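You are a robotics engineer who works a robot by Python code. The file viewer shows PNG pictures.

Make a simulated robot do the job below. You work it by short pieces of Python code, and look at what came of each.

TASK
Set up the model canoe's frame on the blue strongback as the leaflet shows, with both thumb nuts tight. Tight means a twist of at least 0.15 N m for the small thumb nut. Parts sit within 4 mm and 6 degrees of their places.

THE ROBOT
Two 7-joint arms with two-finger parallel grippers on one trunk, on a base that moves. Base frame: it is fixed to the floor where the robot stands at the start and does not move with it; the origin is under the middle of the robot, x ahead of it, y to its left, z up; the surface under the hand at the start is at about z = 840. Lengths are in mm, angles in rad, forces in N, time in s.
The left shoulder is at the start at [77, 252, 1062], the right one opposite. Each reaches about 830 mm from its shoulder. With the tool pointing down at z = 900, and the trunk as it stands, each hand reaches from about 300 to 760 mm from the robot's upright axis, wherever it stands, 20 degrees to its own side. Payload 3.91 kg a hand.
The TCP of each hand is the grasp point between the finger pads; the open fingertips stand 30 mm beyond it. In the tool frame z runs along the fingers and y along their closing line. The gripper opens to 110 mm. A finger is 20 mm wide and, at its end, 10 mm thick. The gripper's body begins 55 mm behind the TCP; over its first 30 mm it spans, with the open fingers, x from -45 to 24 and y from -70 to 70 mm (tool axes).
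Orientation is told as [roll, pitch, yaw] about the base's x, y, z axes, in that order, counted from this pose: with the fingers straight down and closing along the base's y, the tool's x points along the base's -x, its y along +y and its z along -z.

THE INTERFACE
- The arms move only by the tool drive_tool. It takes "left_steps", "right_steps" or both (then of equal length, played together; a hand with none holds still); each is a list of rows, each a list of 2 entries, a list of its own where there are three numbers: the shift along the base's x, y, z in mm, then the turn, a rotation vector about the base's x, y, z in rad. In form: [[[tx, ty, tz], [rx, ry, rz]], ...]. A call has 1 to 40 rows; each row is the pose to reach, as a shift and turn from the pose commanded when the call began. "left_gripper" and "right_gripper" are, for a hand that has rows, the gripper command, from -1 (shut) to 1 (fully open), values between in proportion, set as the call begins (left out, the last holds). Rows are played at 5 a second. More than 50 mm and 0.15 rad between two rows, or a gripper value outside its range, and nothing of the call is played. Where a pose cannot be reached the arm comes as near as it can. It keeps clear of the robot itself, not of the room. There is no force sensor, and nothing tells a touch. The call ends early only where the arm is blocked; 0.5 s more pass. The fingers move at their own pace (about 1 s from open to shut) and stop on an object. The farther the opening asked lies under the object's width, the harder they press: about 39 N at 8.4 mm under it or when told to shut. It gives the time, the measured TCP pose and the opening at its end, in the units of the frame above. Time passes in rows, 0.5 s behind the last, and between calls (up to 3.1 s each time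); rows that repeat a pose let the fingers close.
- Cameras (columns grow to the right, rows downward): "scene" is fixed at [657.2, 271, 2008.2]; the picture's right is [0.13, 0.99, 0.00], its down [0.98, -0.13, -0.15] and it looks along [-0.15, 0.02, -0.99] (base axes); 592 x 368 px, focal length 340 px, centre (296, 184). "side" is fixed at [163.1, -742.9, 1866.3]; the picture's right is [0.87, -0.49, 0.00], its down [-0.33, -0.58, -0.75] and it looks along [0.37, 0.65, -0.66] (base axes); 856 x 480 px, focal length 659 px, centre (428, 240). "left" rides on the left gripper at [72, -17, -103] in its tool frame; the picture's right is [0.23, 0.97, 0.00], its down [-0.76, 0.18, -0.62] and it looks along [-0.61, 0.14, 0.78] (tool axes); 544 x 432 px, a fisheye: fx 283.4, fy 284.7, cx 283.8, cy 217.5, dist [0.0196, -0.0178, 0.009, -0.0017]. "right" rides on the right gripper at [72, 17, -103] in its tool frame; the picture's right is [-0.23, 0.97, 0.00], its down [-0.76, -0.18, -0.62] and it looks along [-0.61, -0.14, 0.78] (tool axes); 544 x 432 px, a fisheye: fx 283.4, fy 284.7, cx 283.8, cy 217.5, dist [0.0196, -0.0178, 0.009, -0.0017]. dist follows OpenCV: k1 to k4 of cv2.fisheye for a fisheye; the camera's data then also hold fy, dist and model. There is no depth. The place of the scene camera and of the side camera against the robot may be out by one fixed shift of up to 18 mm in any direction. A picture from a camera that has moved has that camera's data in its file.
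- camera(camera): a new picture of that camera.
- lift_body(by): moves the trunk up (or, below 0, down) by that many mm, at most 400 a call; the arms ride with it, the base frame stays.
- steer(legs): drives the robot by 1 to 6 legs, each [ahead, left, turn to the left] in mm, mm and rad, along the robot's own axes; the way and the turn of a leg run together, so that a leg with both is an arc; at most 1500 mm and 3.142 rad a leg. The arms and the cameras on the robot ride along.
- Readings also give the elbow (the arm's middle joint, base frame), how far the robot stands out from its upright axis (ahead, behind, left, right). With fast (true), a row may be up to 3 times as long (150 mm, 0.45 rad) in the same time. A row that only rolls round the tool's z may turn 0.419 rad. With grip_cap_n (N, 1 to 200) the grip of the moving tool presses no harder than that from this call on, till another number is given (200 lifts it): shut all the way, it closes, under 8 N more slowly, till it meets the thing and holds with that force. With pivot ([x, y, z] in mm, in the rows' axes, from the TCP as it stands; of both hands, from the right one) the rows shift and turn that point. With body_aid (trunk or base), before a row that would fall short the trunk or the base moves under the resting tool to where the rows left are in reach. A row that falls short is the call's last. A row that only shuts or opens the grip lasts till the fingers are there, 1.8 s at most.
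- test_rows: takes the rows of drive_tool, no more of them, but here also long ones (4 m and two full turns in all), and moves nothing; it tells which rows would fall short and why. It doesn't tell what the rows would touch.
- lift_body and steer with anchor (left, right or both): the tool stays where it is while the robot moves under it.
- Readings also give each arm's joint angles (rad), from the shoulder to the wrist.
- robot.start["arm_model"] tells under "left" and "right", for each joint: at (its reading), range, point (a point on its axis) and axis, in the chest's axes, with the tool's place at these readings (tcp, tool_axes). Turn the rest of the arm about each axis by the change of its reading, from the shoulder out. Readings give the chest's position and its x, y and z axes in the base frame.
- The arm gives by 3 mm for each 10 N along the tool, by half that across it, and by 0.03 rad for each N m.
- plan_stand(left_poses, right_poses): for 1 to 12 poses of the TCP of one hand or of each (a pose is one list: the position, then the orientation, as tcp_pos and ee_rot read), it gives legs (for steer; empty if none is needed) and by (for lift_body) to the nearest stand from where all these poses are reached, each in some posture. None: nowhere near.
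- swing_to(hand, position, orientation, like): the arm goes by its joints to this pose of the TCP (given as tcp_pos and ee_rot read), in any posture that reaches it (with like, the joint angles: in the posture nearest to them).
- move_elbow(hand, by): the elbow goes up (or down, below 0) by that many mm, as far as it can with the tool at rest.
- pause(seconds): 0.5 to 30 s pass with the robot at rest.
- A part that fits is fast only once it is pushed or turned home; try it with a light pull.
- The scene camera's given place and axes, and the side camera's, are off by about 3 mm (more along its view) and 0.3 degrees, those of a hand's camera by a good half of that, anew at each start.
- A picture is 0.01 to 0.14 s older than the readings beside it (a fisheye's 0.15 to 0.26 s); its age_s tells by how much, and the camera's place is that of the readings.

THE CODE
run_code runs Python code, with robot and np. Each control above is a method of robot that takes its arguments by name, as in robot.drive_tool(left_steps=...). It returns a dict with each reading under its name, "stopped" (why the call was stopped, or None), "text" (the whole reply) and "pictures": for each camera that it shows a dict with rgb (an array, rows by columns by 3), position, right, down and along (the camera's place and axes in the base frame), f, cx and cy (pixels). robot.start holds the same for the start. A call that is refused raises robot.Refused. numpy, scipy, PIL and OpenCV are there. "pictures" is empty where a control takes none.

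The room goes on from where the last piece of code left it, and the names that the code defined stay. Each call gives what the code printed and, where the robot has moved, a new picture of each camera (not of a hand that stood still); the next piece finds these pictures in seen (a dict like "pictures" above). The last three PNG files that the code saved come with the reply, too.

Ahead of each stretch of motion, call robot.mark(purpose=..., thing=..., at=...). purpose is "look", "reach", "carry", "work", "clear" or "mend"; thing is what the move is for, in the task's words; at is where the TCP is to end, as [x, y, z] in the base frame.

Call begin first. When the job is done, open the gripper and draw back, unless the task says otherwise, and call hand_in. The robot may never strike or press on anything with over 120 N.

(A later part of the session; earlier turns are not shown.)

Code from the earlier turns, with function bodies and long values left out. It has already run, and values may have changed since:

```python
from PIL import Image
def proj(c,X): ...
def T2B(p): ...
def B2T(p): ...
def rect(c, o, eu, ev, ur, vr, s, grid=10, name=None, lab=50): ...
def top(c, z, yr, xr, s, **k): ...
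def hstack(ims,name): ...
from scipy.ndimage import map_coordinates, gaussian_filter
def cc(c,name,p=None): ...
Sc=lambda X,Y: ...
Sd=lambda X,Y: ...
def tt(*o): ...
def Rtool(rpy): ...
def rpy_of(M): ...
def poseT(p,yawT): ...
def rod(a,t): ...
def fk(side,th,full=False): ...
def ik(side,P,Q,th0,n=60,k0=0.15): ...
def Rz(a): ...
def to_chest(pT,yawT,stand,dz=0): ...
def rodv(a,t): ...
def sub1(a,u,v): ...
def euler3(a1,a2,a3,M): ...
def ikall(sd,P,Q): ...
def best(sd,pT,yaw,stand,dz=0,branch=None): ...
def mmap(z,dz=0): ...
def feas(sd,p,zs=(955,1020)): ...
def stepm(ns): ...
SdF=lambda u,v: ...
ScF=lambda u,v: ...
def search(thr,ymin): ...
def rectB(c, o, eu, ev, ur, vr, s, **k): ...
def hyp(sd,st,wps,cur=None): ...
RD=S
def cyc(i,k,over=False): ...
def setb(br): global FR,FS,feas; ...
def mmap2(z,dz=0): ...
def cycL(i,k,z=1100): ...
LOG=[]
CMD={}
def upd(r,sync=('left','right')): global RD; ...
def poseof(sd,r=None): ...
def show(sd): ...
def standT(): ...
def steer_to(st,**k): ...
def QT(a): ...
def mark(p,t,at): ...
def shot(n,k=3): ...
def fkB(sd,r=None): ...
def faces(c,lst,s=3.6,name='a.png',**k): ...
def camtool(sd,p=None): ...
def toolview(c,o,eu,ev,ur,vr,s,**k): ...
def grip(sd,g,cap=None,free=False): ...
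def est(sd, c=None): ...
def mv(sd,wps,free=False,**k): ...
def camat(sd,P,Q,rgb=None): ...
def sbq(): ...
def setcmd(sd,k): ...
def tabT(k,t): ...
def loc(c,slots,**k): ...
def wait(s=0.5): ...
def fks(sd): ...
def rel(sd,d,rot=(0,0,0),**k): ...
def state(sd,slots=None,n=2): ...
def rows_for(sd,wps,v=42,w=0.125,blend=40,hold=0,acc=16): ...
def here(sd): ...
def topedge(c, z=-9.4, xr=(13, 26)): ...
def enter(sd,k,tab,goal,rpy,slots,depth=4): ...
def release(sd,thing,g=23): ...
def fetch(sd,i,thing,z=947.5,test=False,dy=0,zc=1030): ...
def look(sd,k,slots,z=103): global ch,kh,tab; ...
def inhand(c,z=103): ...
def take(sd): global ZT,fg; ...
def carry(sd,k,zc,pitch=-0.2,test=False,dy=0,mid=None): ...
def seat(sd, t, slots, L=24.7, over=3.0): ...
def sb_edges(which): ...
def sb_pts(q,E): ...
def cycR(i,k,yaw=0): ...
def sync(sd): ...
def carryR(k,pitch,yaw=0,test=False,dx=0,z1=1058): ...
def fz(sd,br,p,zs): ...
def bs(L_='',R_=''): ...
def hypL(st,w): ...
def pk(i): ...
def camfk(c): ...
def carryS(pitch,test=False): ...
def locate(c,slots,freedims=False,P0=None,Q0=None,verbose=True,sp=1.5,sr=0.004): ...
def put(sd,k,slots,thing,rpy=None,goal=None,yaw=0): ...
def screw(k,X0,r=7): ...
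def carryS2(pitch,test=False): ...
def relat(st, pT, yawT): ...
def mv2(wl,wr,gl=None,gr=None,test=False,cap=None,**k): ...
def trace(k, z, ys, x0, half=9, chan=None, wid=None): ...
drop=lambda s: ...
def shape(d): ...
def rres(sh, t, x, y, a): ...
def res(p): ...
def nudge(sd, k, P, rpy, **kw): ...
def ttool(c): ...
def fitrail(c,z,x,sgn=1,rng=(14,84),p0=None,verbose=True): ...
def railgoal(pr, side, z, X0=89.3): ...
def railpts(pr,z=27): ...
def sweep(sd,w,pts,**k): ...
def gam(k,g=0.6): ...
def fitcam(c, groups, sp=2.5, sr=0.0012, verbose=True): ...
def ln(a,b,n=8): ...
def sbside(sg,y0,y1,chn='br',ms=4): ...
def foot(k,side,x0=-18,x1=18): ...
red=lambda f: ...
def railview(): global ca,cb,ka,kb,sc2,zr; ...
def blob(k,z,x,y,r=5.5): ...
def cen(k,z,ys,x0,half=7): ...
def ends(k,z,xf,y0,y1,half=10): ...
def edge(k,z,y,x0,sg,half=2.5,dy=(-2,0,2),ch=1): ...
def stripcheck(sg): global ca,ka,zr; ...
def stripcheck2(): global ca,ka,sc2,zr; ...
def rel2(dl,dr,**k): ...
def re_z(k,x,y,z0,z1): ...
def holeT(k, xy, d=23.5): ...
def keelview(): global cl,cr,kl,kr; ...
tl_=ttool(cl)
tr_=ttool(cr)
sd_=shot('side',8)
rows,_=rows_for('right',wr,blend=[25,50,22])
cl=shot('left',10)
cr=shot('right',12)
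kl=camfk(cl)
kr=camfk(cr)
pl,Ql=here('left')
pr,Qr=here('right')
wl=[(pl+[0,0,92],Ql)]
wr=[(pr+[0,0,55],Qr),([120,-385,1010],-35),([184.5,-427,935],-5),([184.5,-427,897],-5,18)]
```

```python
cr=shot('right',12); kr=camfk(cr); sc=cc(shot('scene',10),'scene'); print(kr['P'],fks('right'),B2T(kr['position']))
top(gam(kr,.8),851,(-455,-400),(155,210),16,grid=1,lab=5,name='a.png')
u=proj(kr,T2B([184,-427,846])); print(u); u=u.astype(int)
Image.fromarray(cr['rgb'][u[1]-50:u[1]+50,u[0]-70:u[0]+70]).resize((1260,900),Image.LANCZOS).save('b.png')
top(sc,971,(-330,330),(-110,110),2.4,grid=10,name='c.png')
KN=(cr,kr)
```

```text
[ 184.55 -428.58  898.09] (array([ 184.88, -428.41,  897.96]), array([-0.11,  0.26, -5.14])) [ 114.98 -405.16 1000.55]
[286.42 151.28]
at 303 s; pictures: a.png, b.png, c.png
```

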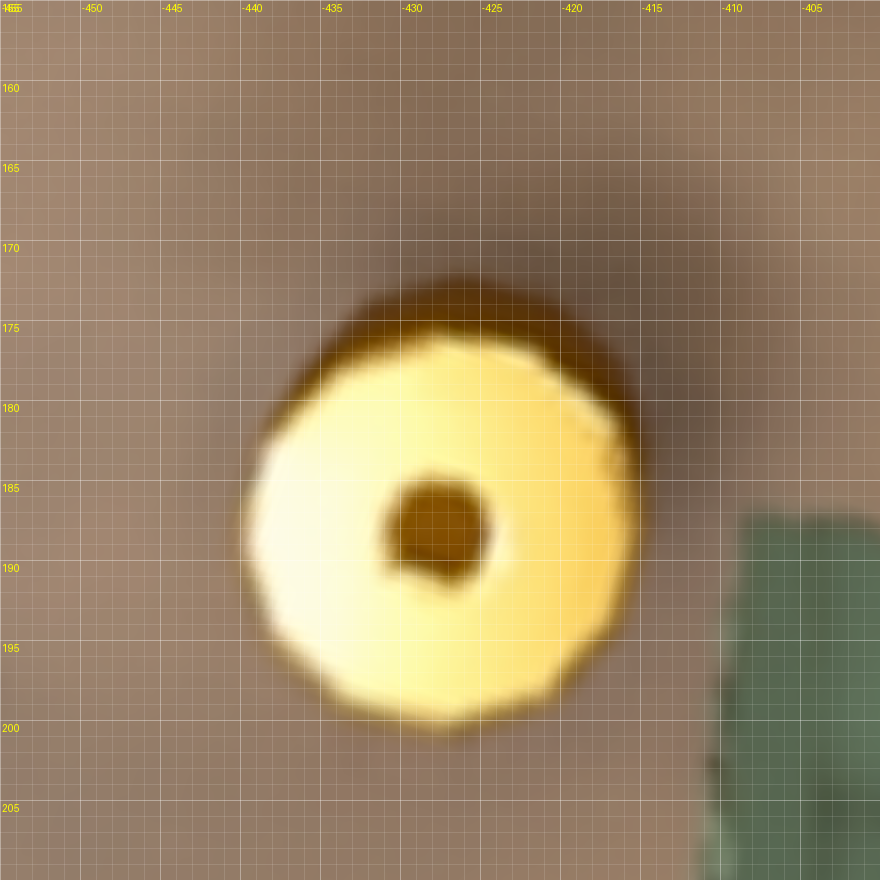

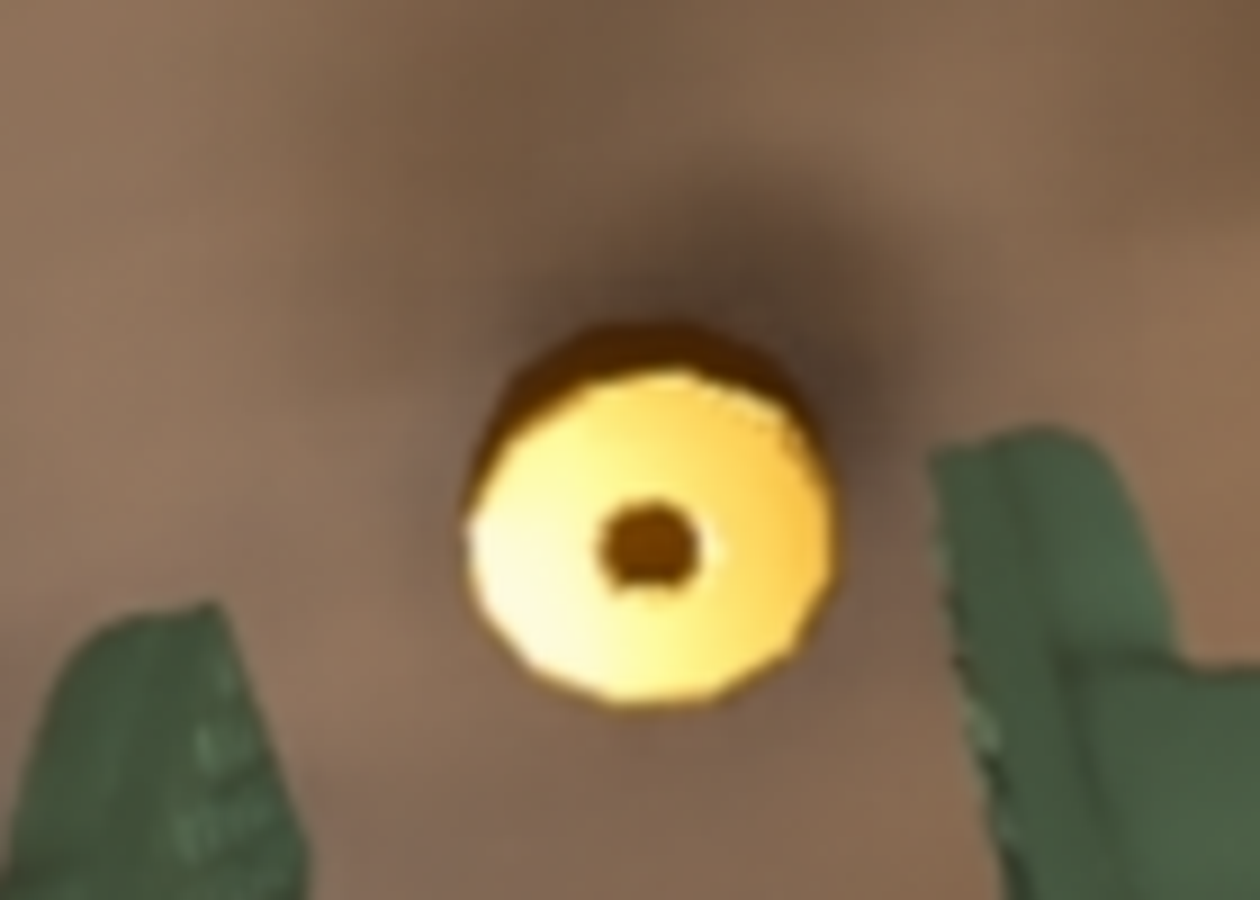

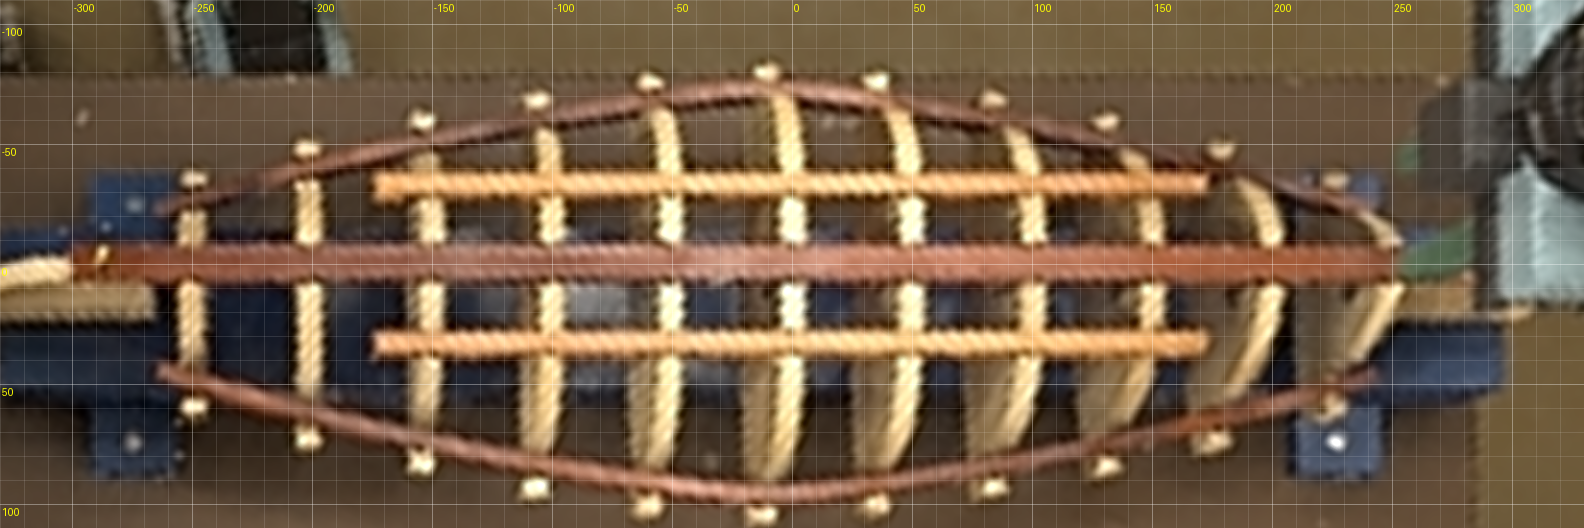

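```python
ct=ttool(cr); o=RD['right_opening']
def fface(ct,y,name=None): return rect(gam(ct,.6),[y,0,0],[0,1,0],[0,0,-1],(-25,25),(-15,42),14,grid=1,lab=5,name=name)
hstack([fface(ct,-o/2-1.3),top(gam(ct,.6),-30,(-25,25),(-40,40),10,grid=1,lab=5)],'a.png')
print(proj(ct,T2B([[-o/2-1.3,10,-30],[-o/2-1.3,-10,-30],[o/2-1.3,10,-30]])))
Image.fromarray(gam(ct,.6)['rgb'][140:280,180:400]).resize((1320,840),Image.LANCZOS).save('b.png')
```

```text
[[239.56 162.83]
 [250.5  193.52]
 [315.97 146.57]]
at 303 s; pictures: a.png, b.png
```

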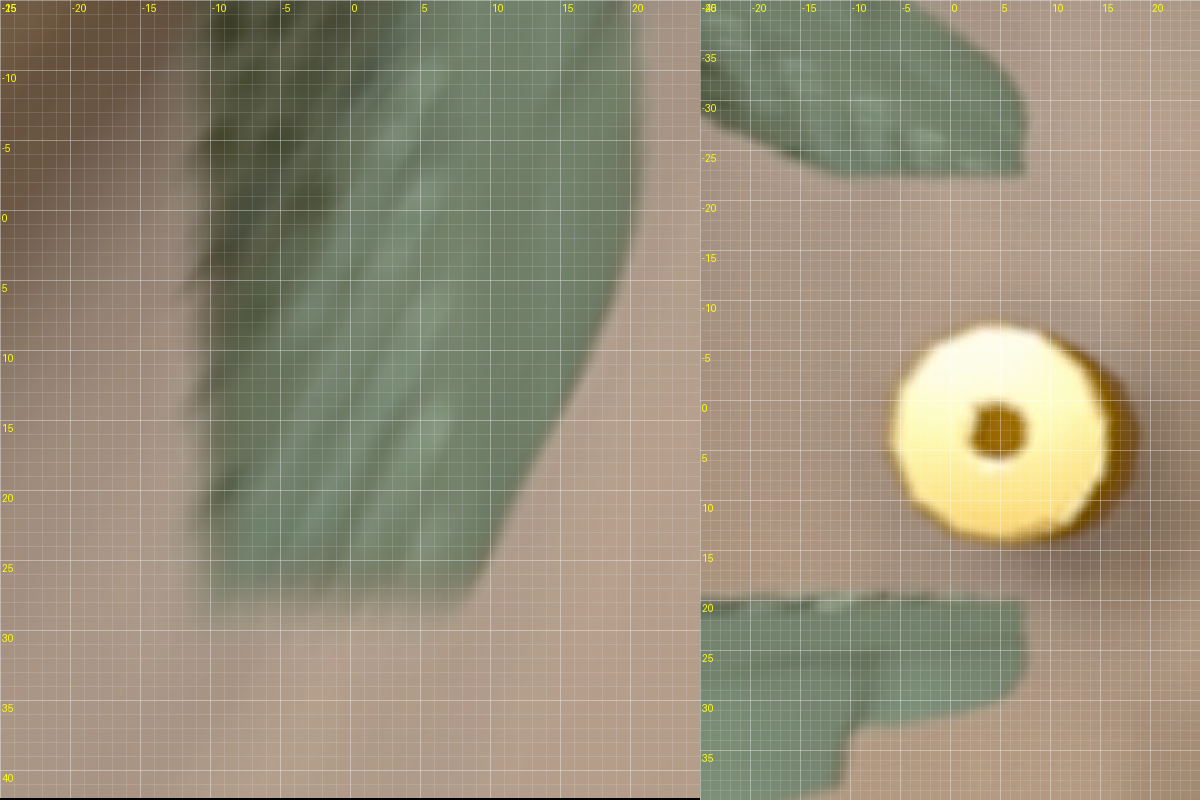

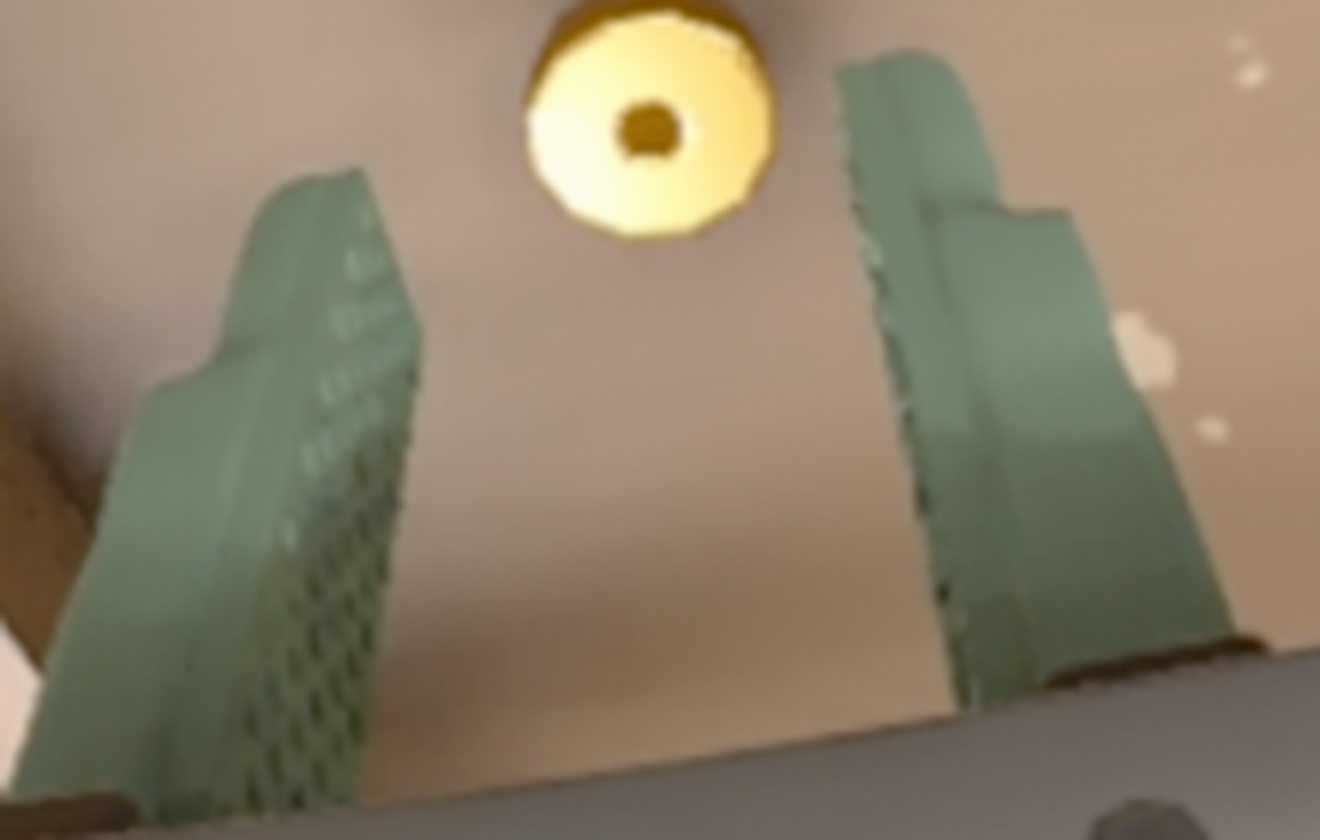

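```python
p,Q=here('right')
mv('right',[(p+[2.8,1.4,-12],10),(p+[2.8,1.4,-26.3],15)],v=16,blend=8,hold=1,w=0.14)
print(fks('right'))
```

```text
t304.6 right T [ 186.49 -424.84  872.8 ] rpy [-0.06  0.34 14.76] open 40.7 q [ 2.11  0.67 -1.53  1.81 -1.58  1.61 -2.09]
    rows 8 off aim [-0.81  0.76  2.1 ] [-0.14  0.32 -0.24]
(array([ 187.92, -425.95,  871.27]), array([-0.17,  0.37, 14.77]))
at 305 s; pictures: scene, right, side
```

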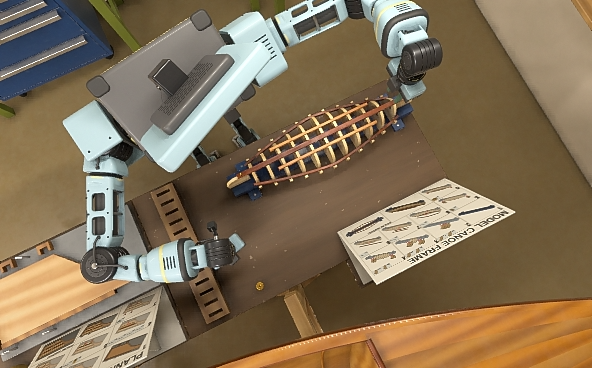

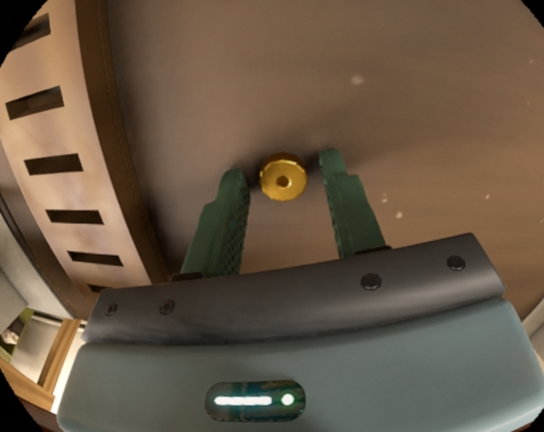

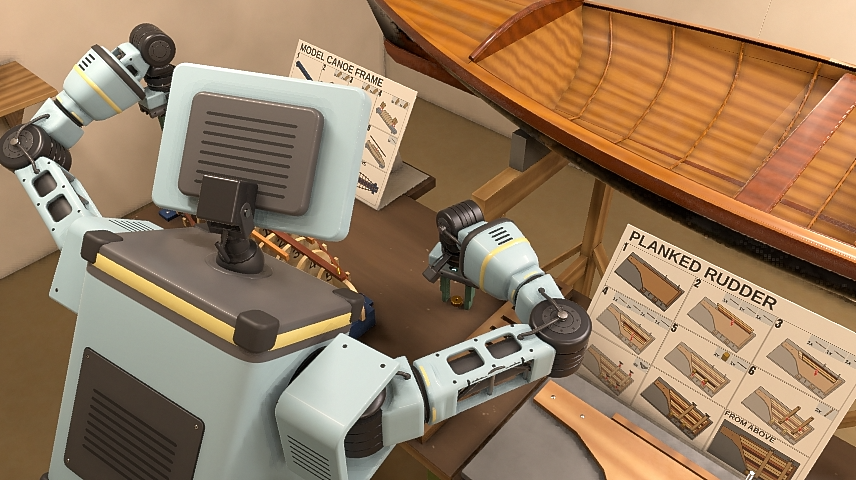

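```python
def nutfit(ct,d,r=12.2,c0=(-1.5,-1.4),show_=None):
    # the nut's top face in the plane d beyond the TCP: centre of its hole (tool x, y)
    I=np.array(top(ct,-d,(c0[0]-7,c0[0]+7),(c0[1]-7,c0[1]+7),10,grid=0)).astype(float)[...,1]; I=gaussian_filter(I,2)
    lo=np.percentile(I,4); hi=np.percentile(I,60); m=I<(lo+hi)/2
    from scipy.ndimage import label
    lb,n=label(m); k=lb[70,70] if lb[70,70] else np.bincount(lb[lb>0]).argmax(); yy,xx=np.nonzero(lb==k)
    return np.array([c0[0]-7+(xx.mean()+.5)/10,c0[1]-7+(yy.mean()+.5)/10,np.sqrt(len(xx)/np.pi)/5])
cr=shot('right',10); kr=camfk(cr); ct=ttool(cr); d=kr['P'][2]-848.8; print(kr['P'],d,nutfit(ct,d))
top(gam(ct,.8),-d,(-25,25),(-28,25),16,grid=1,lab=5,name='a.png')
```

```text
[ 187.03 -425.64  872.28] 23.484536440484362 [-2.24 -1.58  6.37]
at 305 s; pictures: a.png
```

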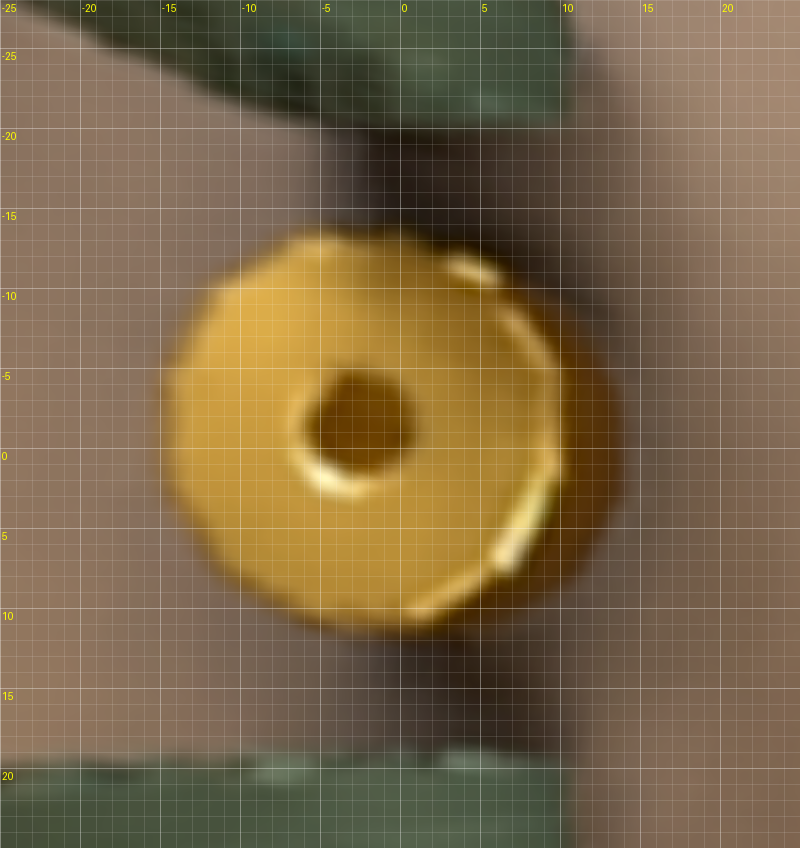

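```python
rel('right',[0.6,0.15,-0.3],g=0,cap=16,hold=4)
print(fks('right'))
```

```text
t306.8 right T [ 186.43 -425.03  872.6 ] rpy [-0.06  0.34 14.76] open 24.2 q [ 2.11  0.67 -1.53  1.81 -1.58  1.61 -2.09]
    rows 5 off aim [-1.47  0.42  2.2 ] [-0.14  0.32 -0.24]
(array([ 188.09, -425.69,  871.94]), array([-0.09,  0.29, 14.77]))
at 307 s; pictures: scene, right, side
```

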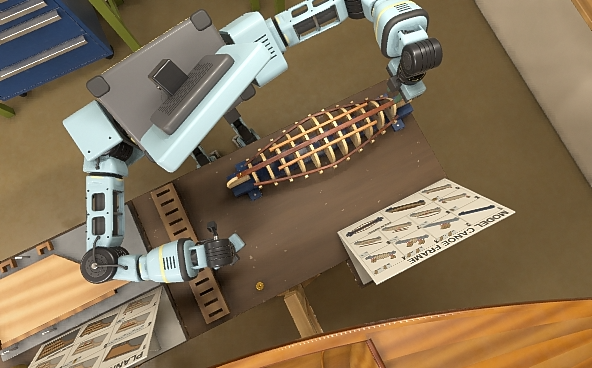

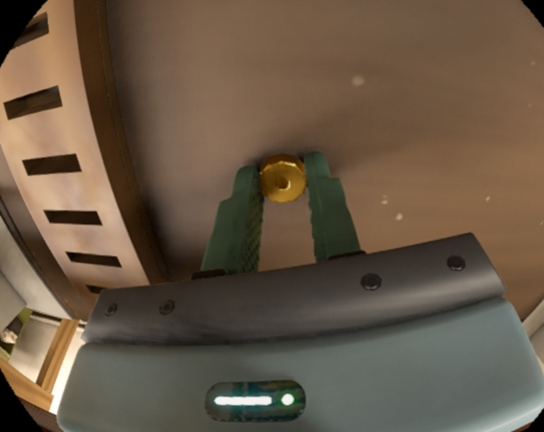

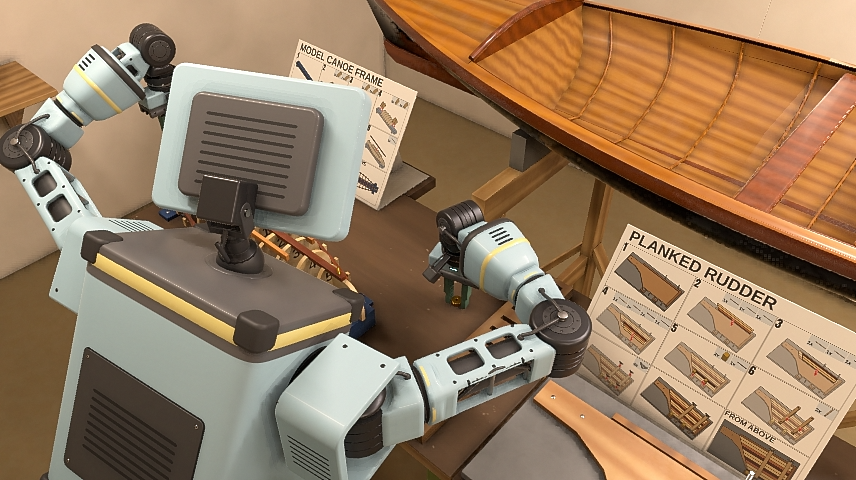

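```python
cr=shot('right',12); kr=camfk(cr); ct=ttool(cr); dn=(kr['P'][2]+fks('right')[0][2])/2-848.8; print(kr['P'],dn,nutfit(ct,dn),RD['right_opening'])
NG=(cr,kr)
top(gam(ct,.8),-dn,(-25,25),(-28,25),16,grid=1,lab=5,name='a.png')
p,Q=here('right')
for yw in (80,90,95):
    w=[(p+[-3,3,60],15),([100,-360,1040],55),([-2.6,-287,1062],yw),([-2.6,-287,1052],yw,10)]
    print(yw,mv('right',w,test=True,blend=[35,60,8]))
print(hyp('right',standT(),[(p+[0,0,80],15),((100,-360,1040),55),((-2.6,-287,1052),90),((-2.6,-287,1018),90),((-2.6,-287,1015),0),((-2.6,-287,1012),-90),((-2.6,-287,1010),-180),((-2.6,-287,1005),-235)]))
```

```text
[ 187.11 -425.63  872.4 ] 23.371203376480935 [-1.93 -4.16  9.  ] 24.2
80 (14, 'every row is in reach')
90 (15, 'every row is in reach')
95 (16, 'every row is in reach')
every row is in reach
at 307 s; pictures: scene, side, a.png
```

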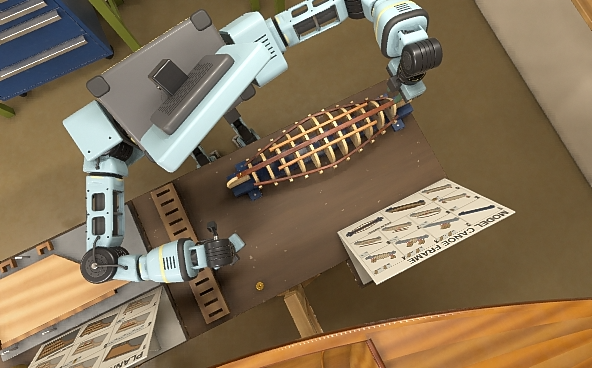

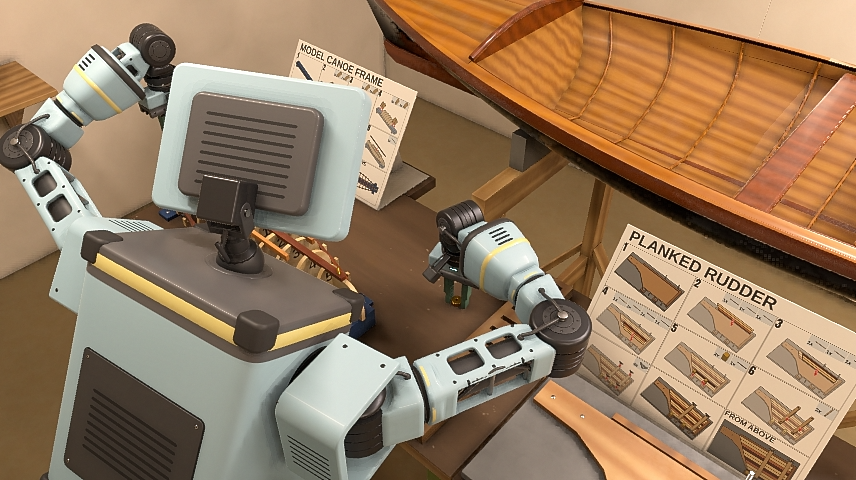

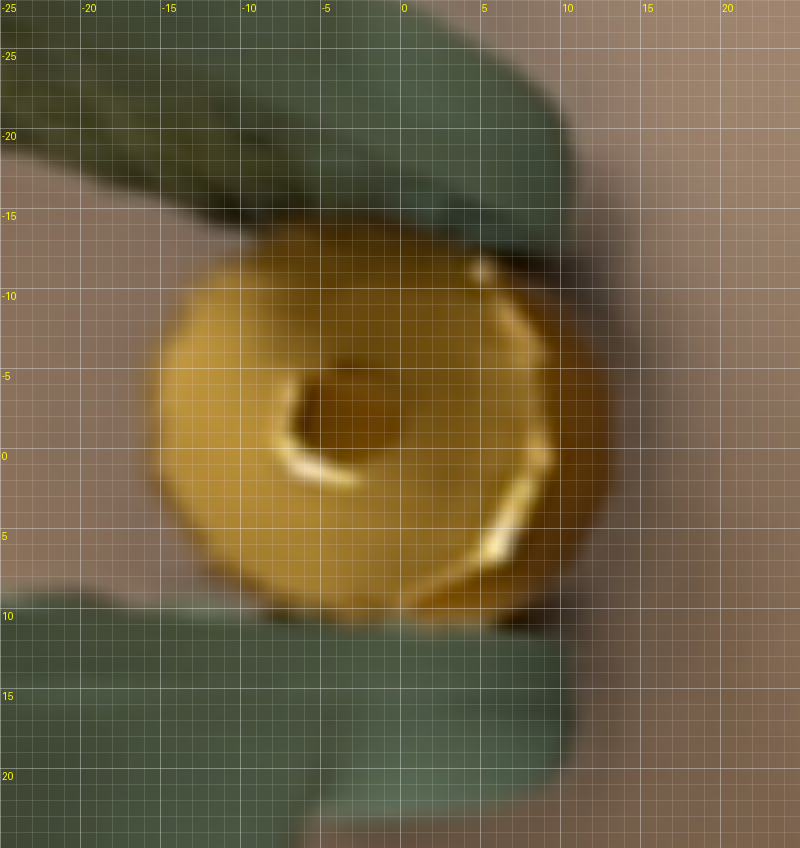

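```python
p,Q=here('right')
w=[(p+[-3,3,60],15),([100,-360,1040],55),([-2.6,-287.5,1066],90),([-2.6,-287.5,1055],90,8)]
mark('carry','first thumb nut',[-2.6,-287.5,1018])
mv('right',w,blend=[35,60,8],hold=1)
```

```text
t310.2 right T [  -4.79 -286.76 1053.8 ] rpy [-0.06  0.23 89.99] open 24.2 q [ 2.43  0.22 -1.28  1.94 -1.16  1.79 -2.73]
    rows 16 off aim [-2.19  0.74 -1.2 ] [-0.23 -0.06 -0.01]
at 310 s; pictures: scene, right, side
```

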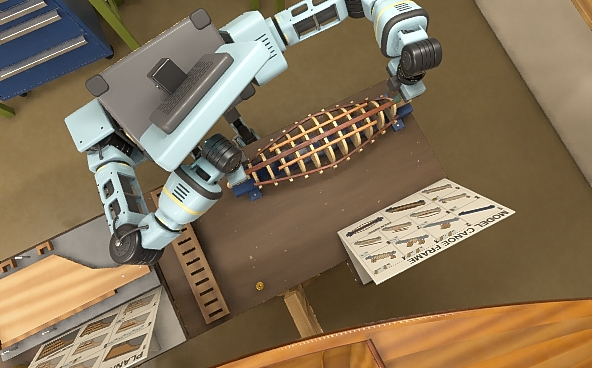

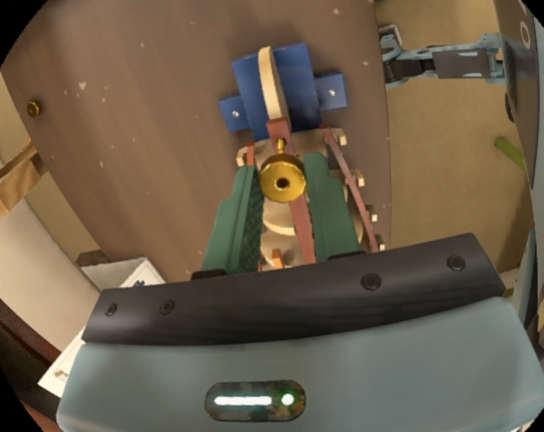

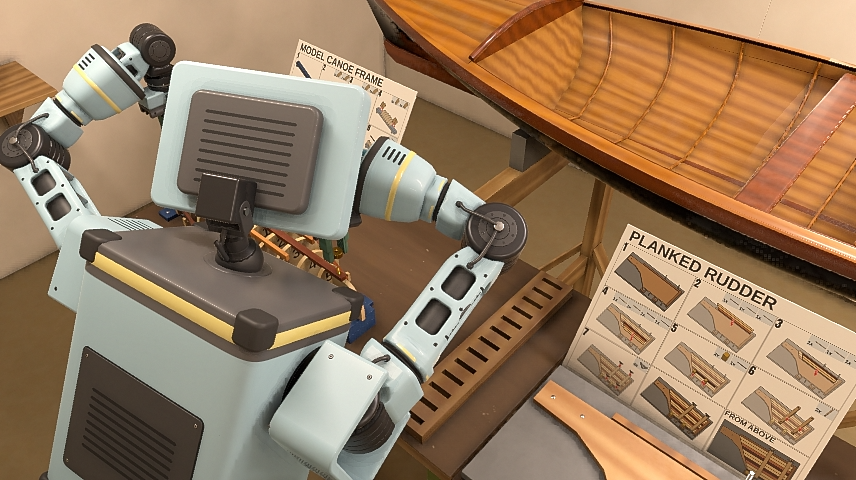

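```python
cr=shot('right',12); kr=camfk(cr); ct=ttool(cr); print(kr['P'],fks('right'),B2T(kr['position']),RD['right_opening'])
N1=(cr,kr)
hstack([top(gam(ct,.8),-23.4,(-20,30),(-20,20),14,grid=1,lab=5),top(gam(kr,.8),972,(-315,-265),(-23,17),14,grid=1,lab=5)],'a.png')
top(gam(kr,.8),987,(-305,-270),(-18,12),24,grid=1,lab=5,name='b.png')
```

```text
[  -4.25 -287.26 1053.93] (array([  -4.25, -286.74, 1054.57]), array([-0.11,  0.17, 89.95])) [ -21.38 -358.79 1156.29] 24.2
at 310 s; pictures: a.png, b.png
```

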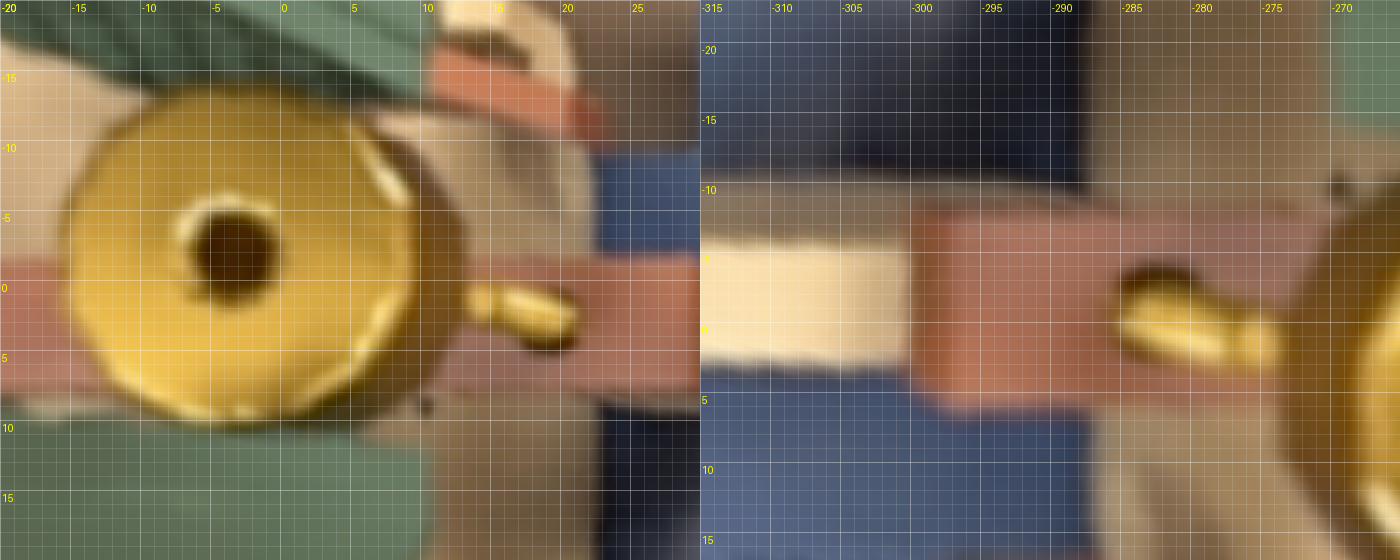

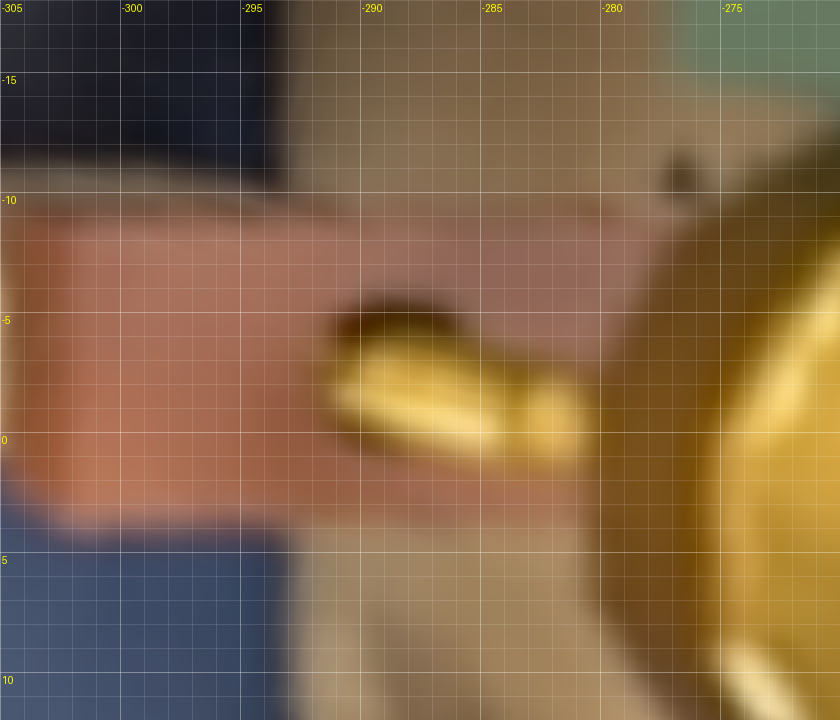

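```python
rel('right',[[1.3,2.3,-14],[1.3,2.3,-31]],v=9,blend=6,hold=1)
print(fks('right'))
```

```text
t311.5 right T [  -2.39 -282.51 1023.3 ] rpy [ 0.06  0.23 89.87] open 24.2 q [ 2.37  0.22 -1.32  1.98 -1.23  1.75 -2.72]
    rows 5 off aim [-1.09  2.69 -0.7 ] [-0.23  0.06 -0.13]
(array([  -1.91, -283.42, 1024.34]), array([-0.1 ,  0.13, 89.83]))
at 312 s; pictures: scene, right, side
```

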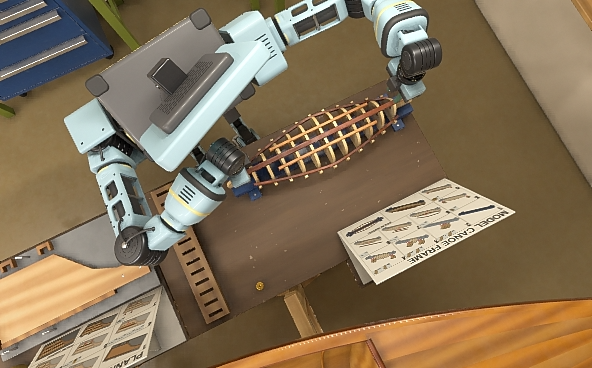

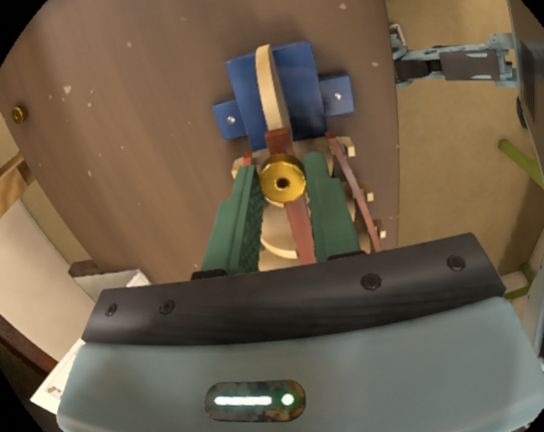

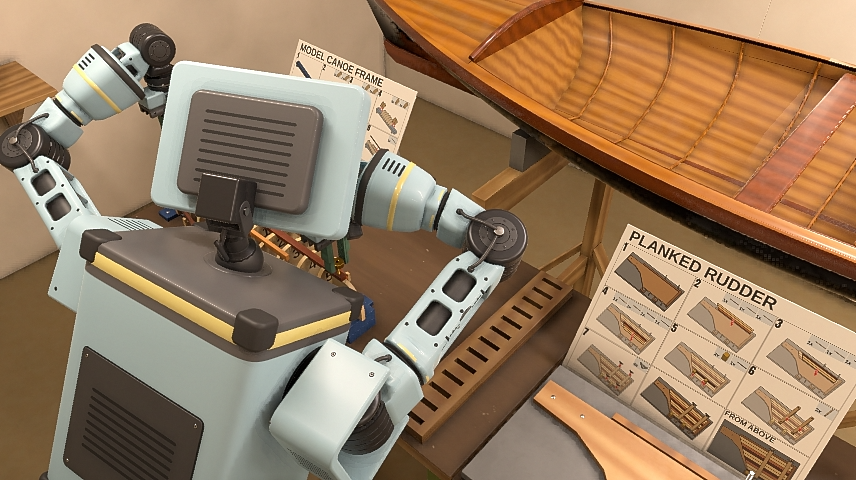

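```python
cr=shot('right',12); kr=camfk(cr); ct=ttool(cr); print(kr['P'],fks('right'),B2T(kr['position']),RD['right_opening'])
def keelend(k,ysg,x0,y0,z=972):
    # end and side edges of the keel's top, and the stem's top edges
    img=k['rgb'].astype(float)
    xs=[[edge(k,z,y,x0+s*7,-s,half=2.5,dy=(-1,0,1),ch=0) for s in (-1,1)] for y in (y0-ysg*3,)]
    return xs
hstack([top(gam(N1[1],.8),972,(-325,-275),(-23,17),14,grid=1,lab=5),top(gam(kr,.8),972,(-325,-275),(-23,17),14,grid=1,lab=5)],'a.png')
for k in (N1[1],kr):
    print([round(edge(k,962.5,y,x,s,ch=1),2) for y in (-300,-304) for x,s in ((-5,1),(4.3,-1))])
def nutT(k,xy,d): 
    C=np.array([72,17,-103.]); p=np.array([xy[0],xy[1],23.4]); p=C+(p-C)*(103+d)/126.4; p[2]=33
    return B2T(T2B(k['P'])+k['Q']@p)
print(nutT(N1[1],(-3.3,-1.9),22.8),nutT(kr,(-3.3,-1.9),22.8))
```

```text
[  -2.41 -283.28 1023.9 ] (array([  -1.91, -283.42, 1024.34]), array([-0.1 ,  0.13, 89.83])) [ -19.69 -354.85 1126.2 ] 24.2
[np.float64(-4.5), np.float64(4.37), np.float64(-4.61), np.float64(4.33)]
[np.float64(-4.3), np.float64(4.62), np.float64(-4.45), np.float64(4.53)]
[  -2.38 -284.41 1020.92] [  -0.54 -280.41  990.9 ]
at 312 s; pictures: a.png
```

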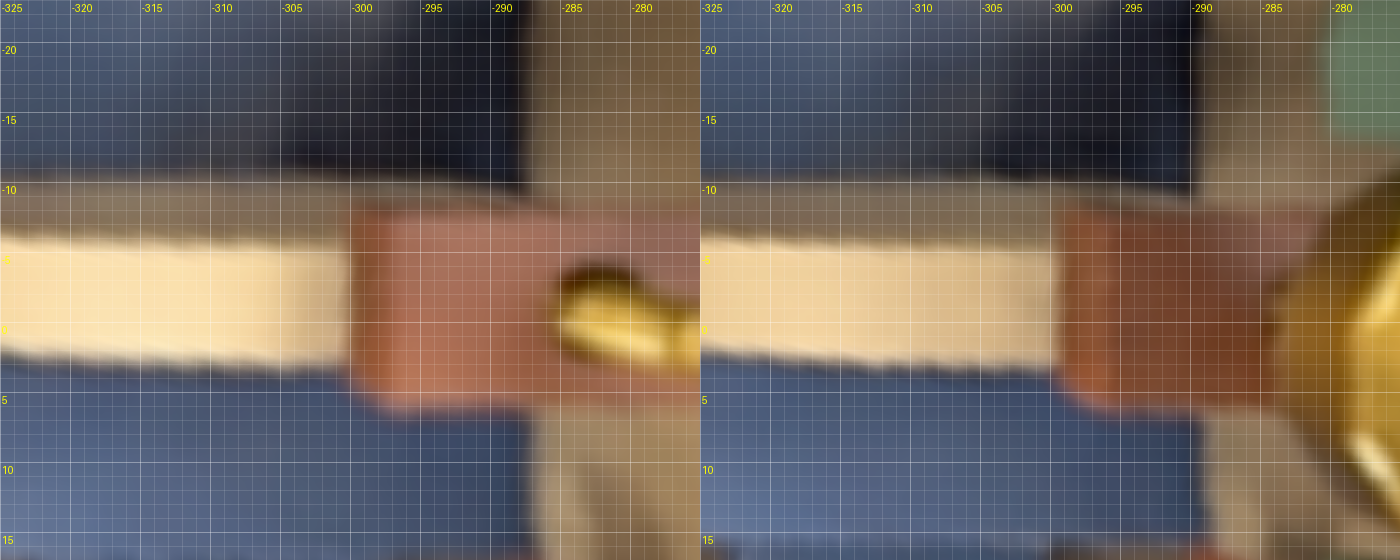

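```python
mark('work','first thumb nut',[-1.5,-285,1005])
z0=fks('right')[0][2]
rel('right',[[0.3,-0.8,-1.2],[0.3,-0.8,-7.0]],v=2,blend=0.6,hold=1)
print(fks('right'),z0-fks('right')[0][2],here('right')[0])
```

```text
t312.7 right T [  -2.04 -286.12 1021.9 ] rpy [-0.17  0.11 89.87] open 24.2 q [ 2.39  0.23 -1.33  1.99 -1.22  1.74 -2.72]
    rows 5 off aim [-1.04 -0.12  4.9 ] [-0.11 -0.17 -0.13]
(array([  -1.12, -287.11, 1020.63]), array([-0.13,  0.11, 89.93])) 3.7118320859356118 [  -1. -286. 1017.]
at 313 s; pictures: scene, right, side
```

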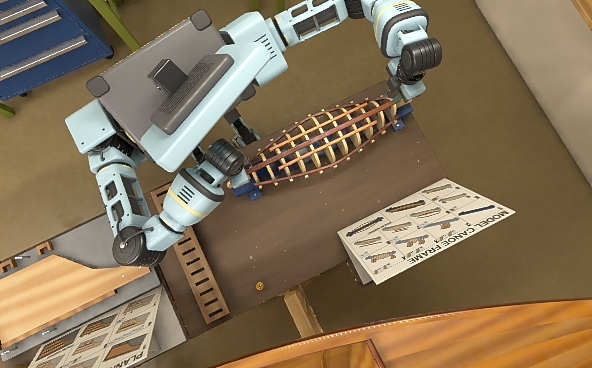

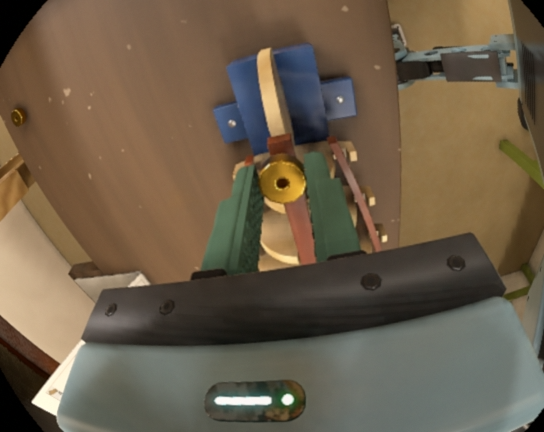

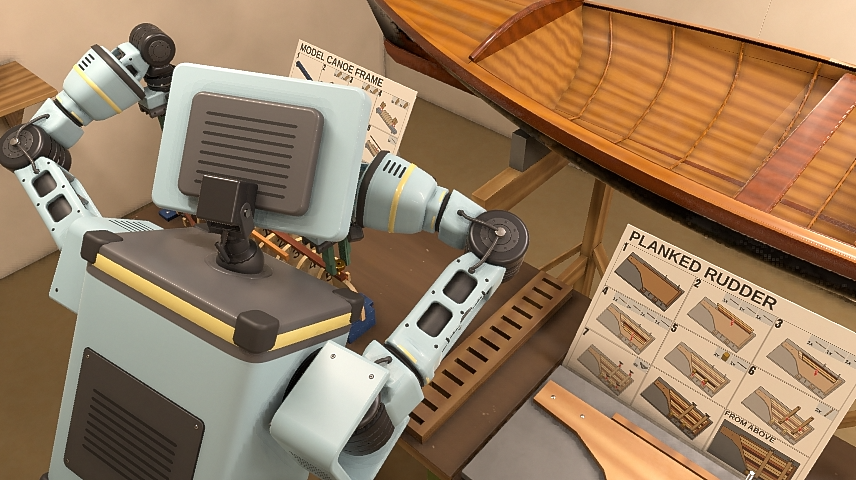

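```python
def nutview(name='a.png',ref=None):
    global cr,kr,ct
    cr=shot('right',12); kr=camfk(cr); ct=ttool(cr); print(kr['P'],fks('right'),'cmd',here('right')[0],RD['right_opening'],RD['right_joint angles'][6])
    L_=[top(gam(ct,.8),-23.4,(-20,35),(-22,22),12,grid=1,lab=5)]
    if ref is not None: L_=[top(gam(ttool(ref),.8),-23.4,(-20,35),(-22,22),12,grid=1,lab=5)]+L_
    hstack(L_,name); return cr
prev=cr; nutview(ref=prev)
top(gam(kr,.8),972,(-325,-275),(-23,17),14,grid=1,lab=5,name='b.png')
```

```text
[  -1.64 -286.43 1020.84] (array([  -1.12, -287.11, 1020.63]), array([-0.13,  0.11, 89.93])) cmd [  -1. -286. 1017.] 24.2 -2.723
at 313 s; pictures: a.png, b.png
```

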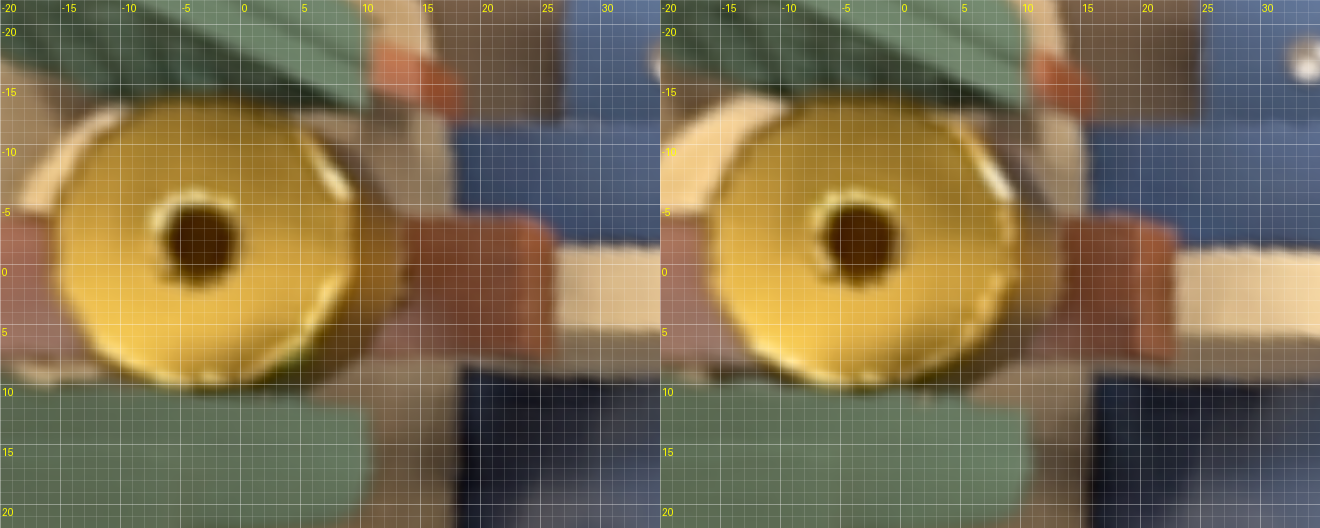

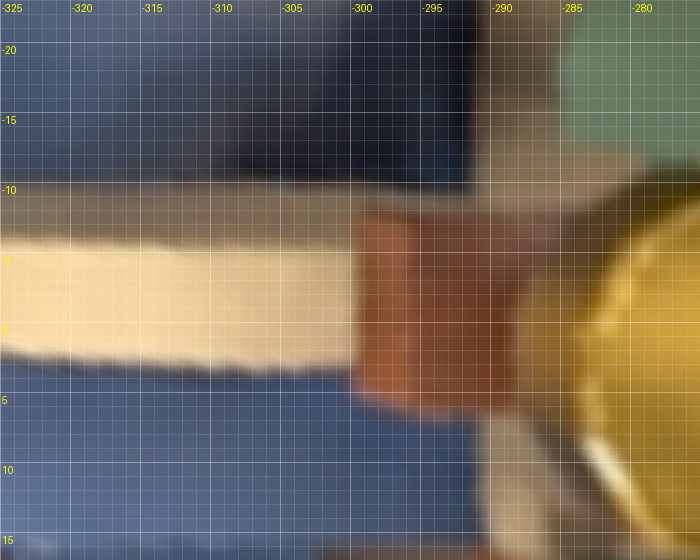

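```python
for r in LOG[-4:]: print(r['t'],r['right_joint angles'],r['chest position'])
mark('mend','first thumb nut',[-1.5,-284,1019])
rel('right',[[0,0.3,2.0],[0,2.0,2.2]],v=1.2,blend=0.5,hold=1)
print(fks('right'),here('right')[0],RD['right_joint angles'])
```

```text
306.8 [2.11, 0.674, -1.527, 1.806, -1.581, 1.606, -2.093] [199.9, -5.6, 1069.6]
310.2 [2.428, 0.22, -1.276, 1.941, -1.164, 1.789, -2.728] [199.1, -5.8, 1073.6]
311.5 [2.374, 0.22, -1.316, 1.976, -1.229, 1.754, -2.717] [199.1, -5.9, 1073.6]
312.7 [2.391, 0.232, -1.33, 1.986, -1.22, 1.738, -2.723] [200.3, -6.4, 1070.6]
t313.6 right T [  -1.2  -283.65 1021.9 ] rpy [-0.06  0.23 89.87] open 24.2 q [ 2.39  0.23 -1.33  1.98 -1.22  1.74 -2.73]
    rows 4 off aim [-0.2   0.35  2.7 ] [-0.23 -0.06 -0.13]
(array([  -0.34, -284.88, 1021.02]), array([-0.07,  0.28, 90.08])) [  -1.  -284.  1019.2] [2.391, 0.225, -1.33, 1.976, -1.22, 1.742, -2.728]
at 314 s; pictures: scene, side
```

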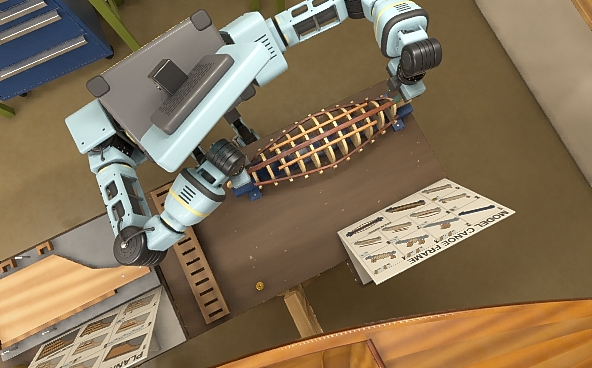

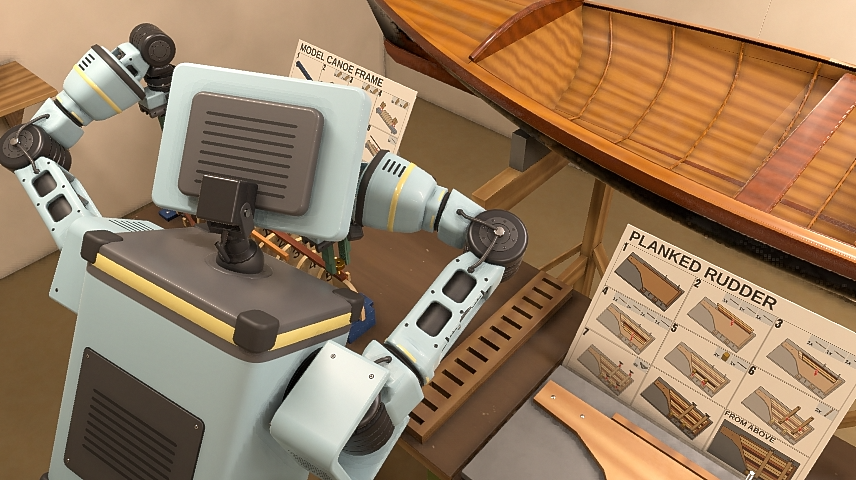

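```python
prev=cr; kp=kr; nutview(ref=prev)
hstack([top(gam(kp,.8),972,(-315,-270),(-23,17),14,grid=1,lab=5),top(gam(kr,.8),972,(-315,-270),(-23,17),14,grid=1,lab=5)],'b.png')
print(nutT(kr,(-3.3,-1.9),22.8))
```

```text
[  -0.83 -284.38 1021.49] (array([  -0.34, -284.88, 1021.02]), array([-0.07,  0.28, 90.08])) cmd [  -1.  -284.  1019.2] 24.2 -2.728
[   1.02 -281.59  988.48]
at 314 s; pictures: a.png, b.png
```

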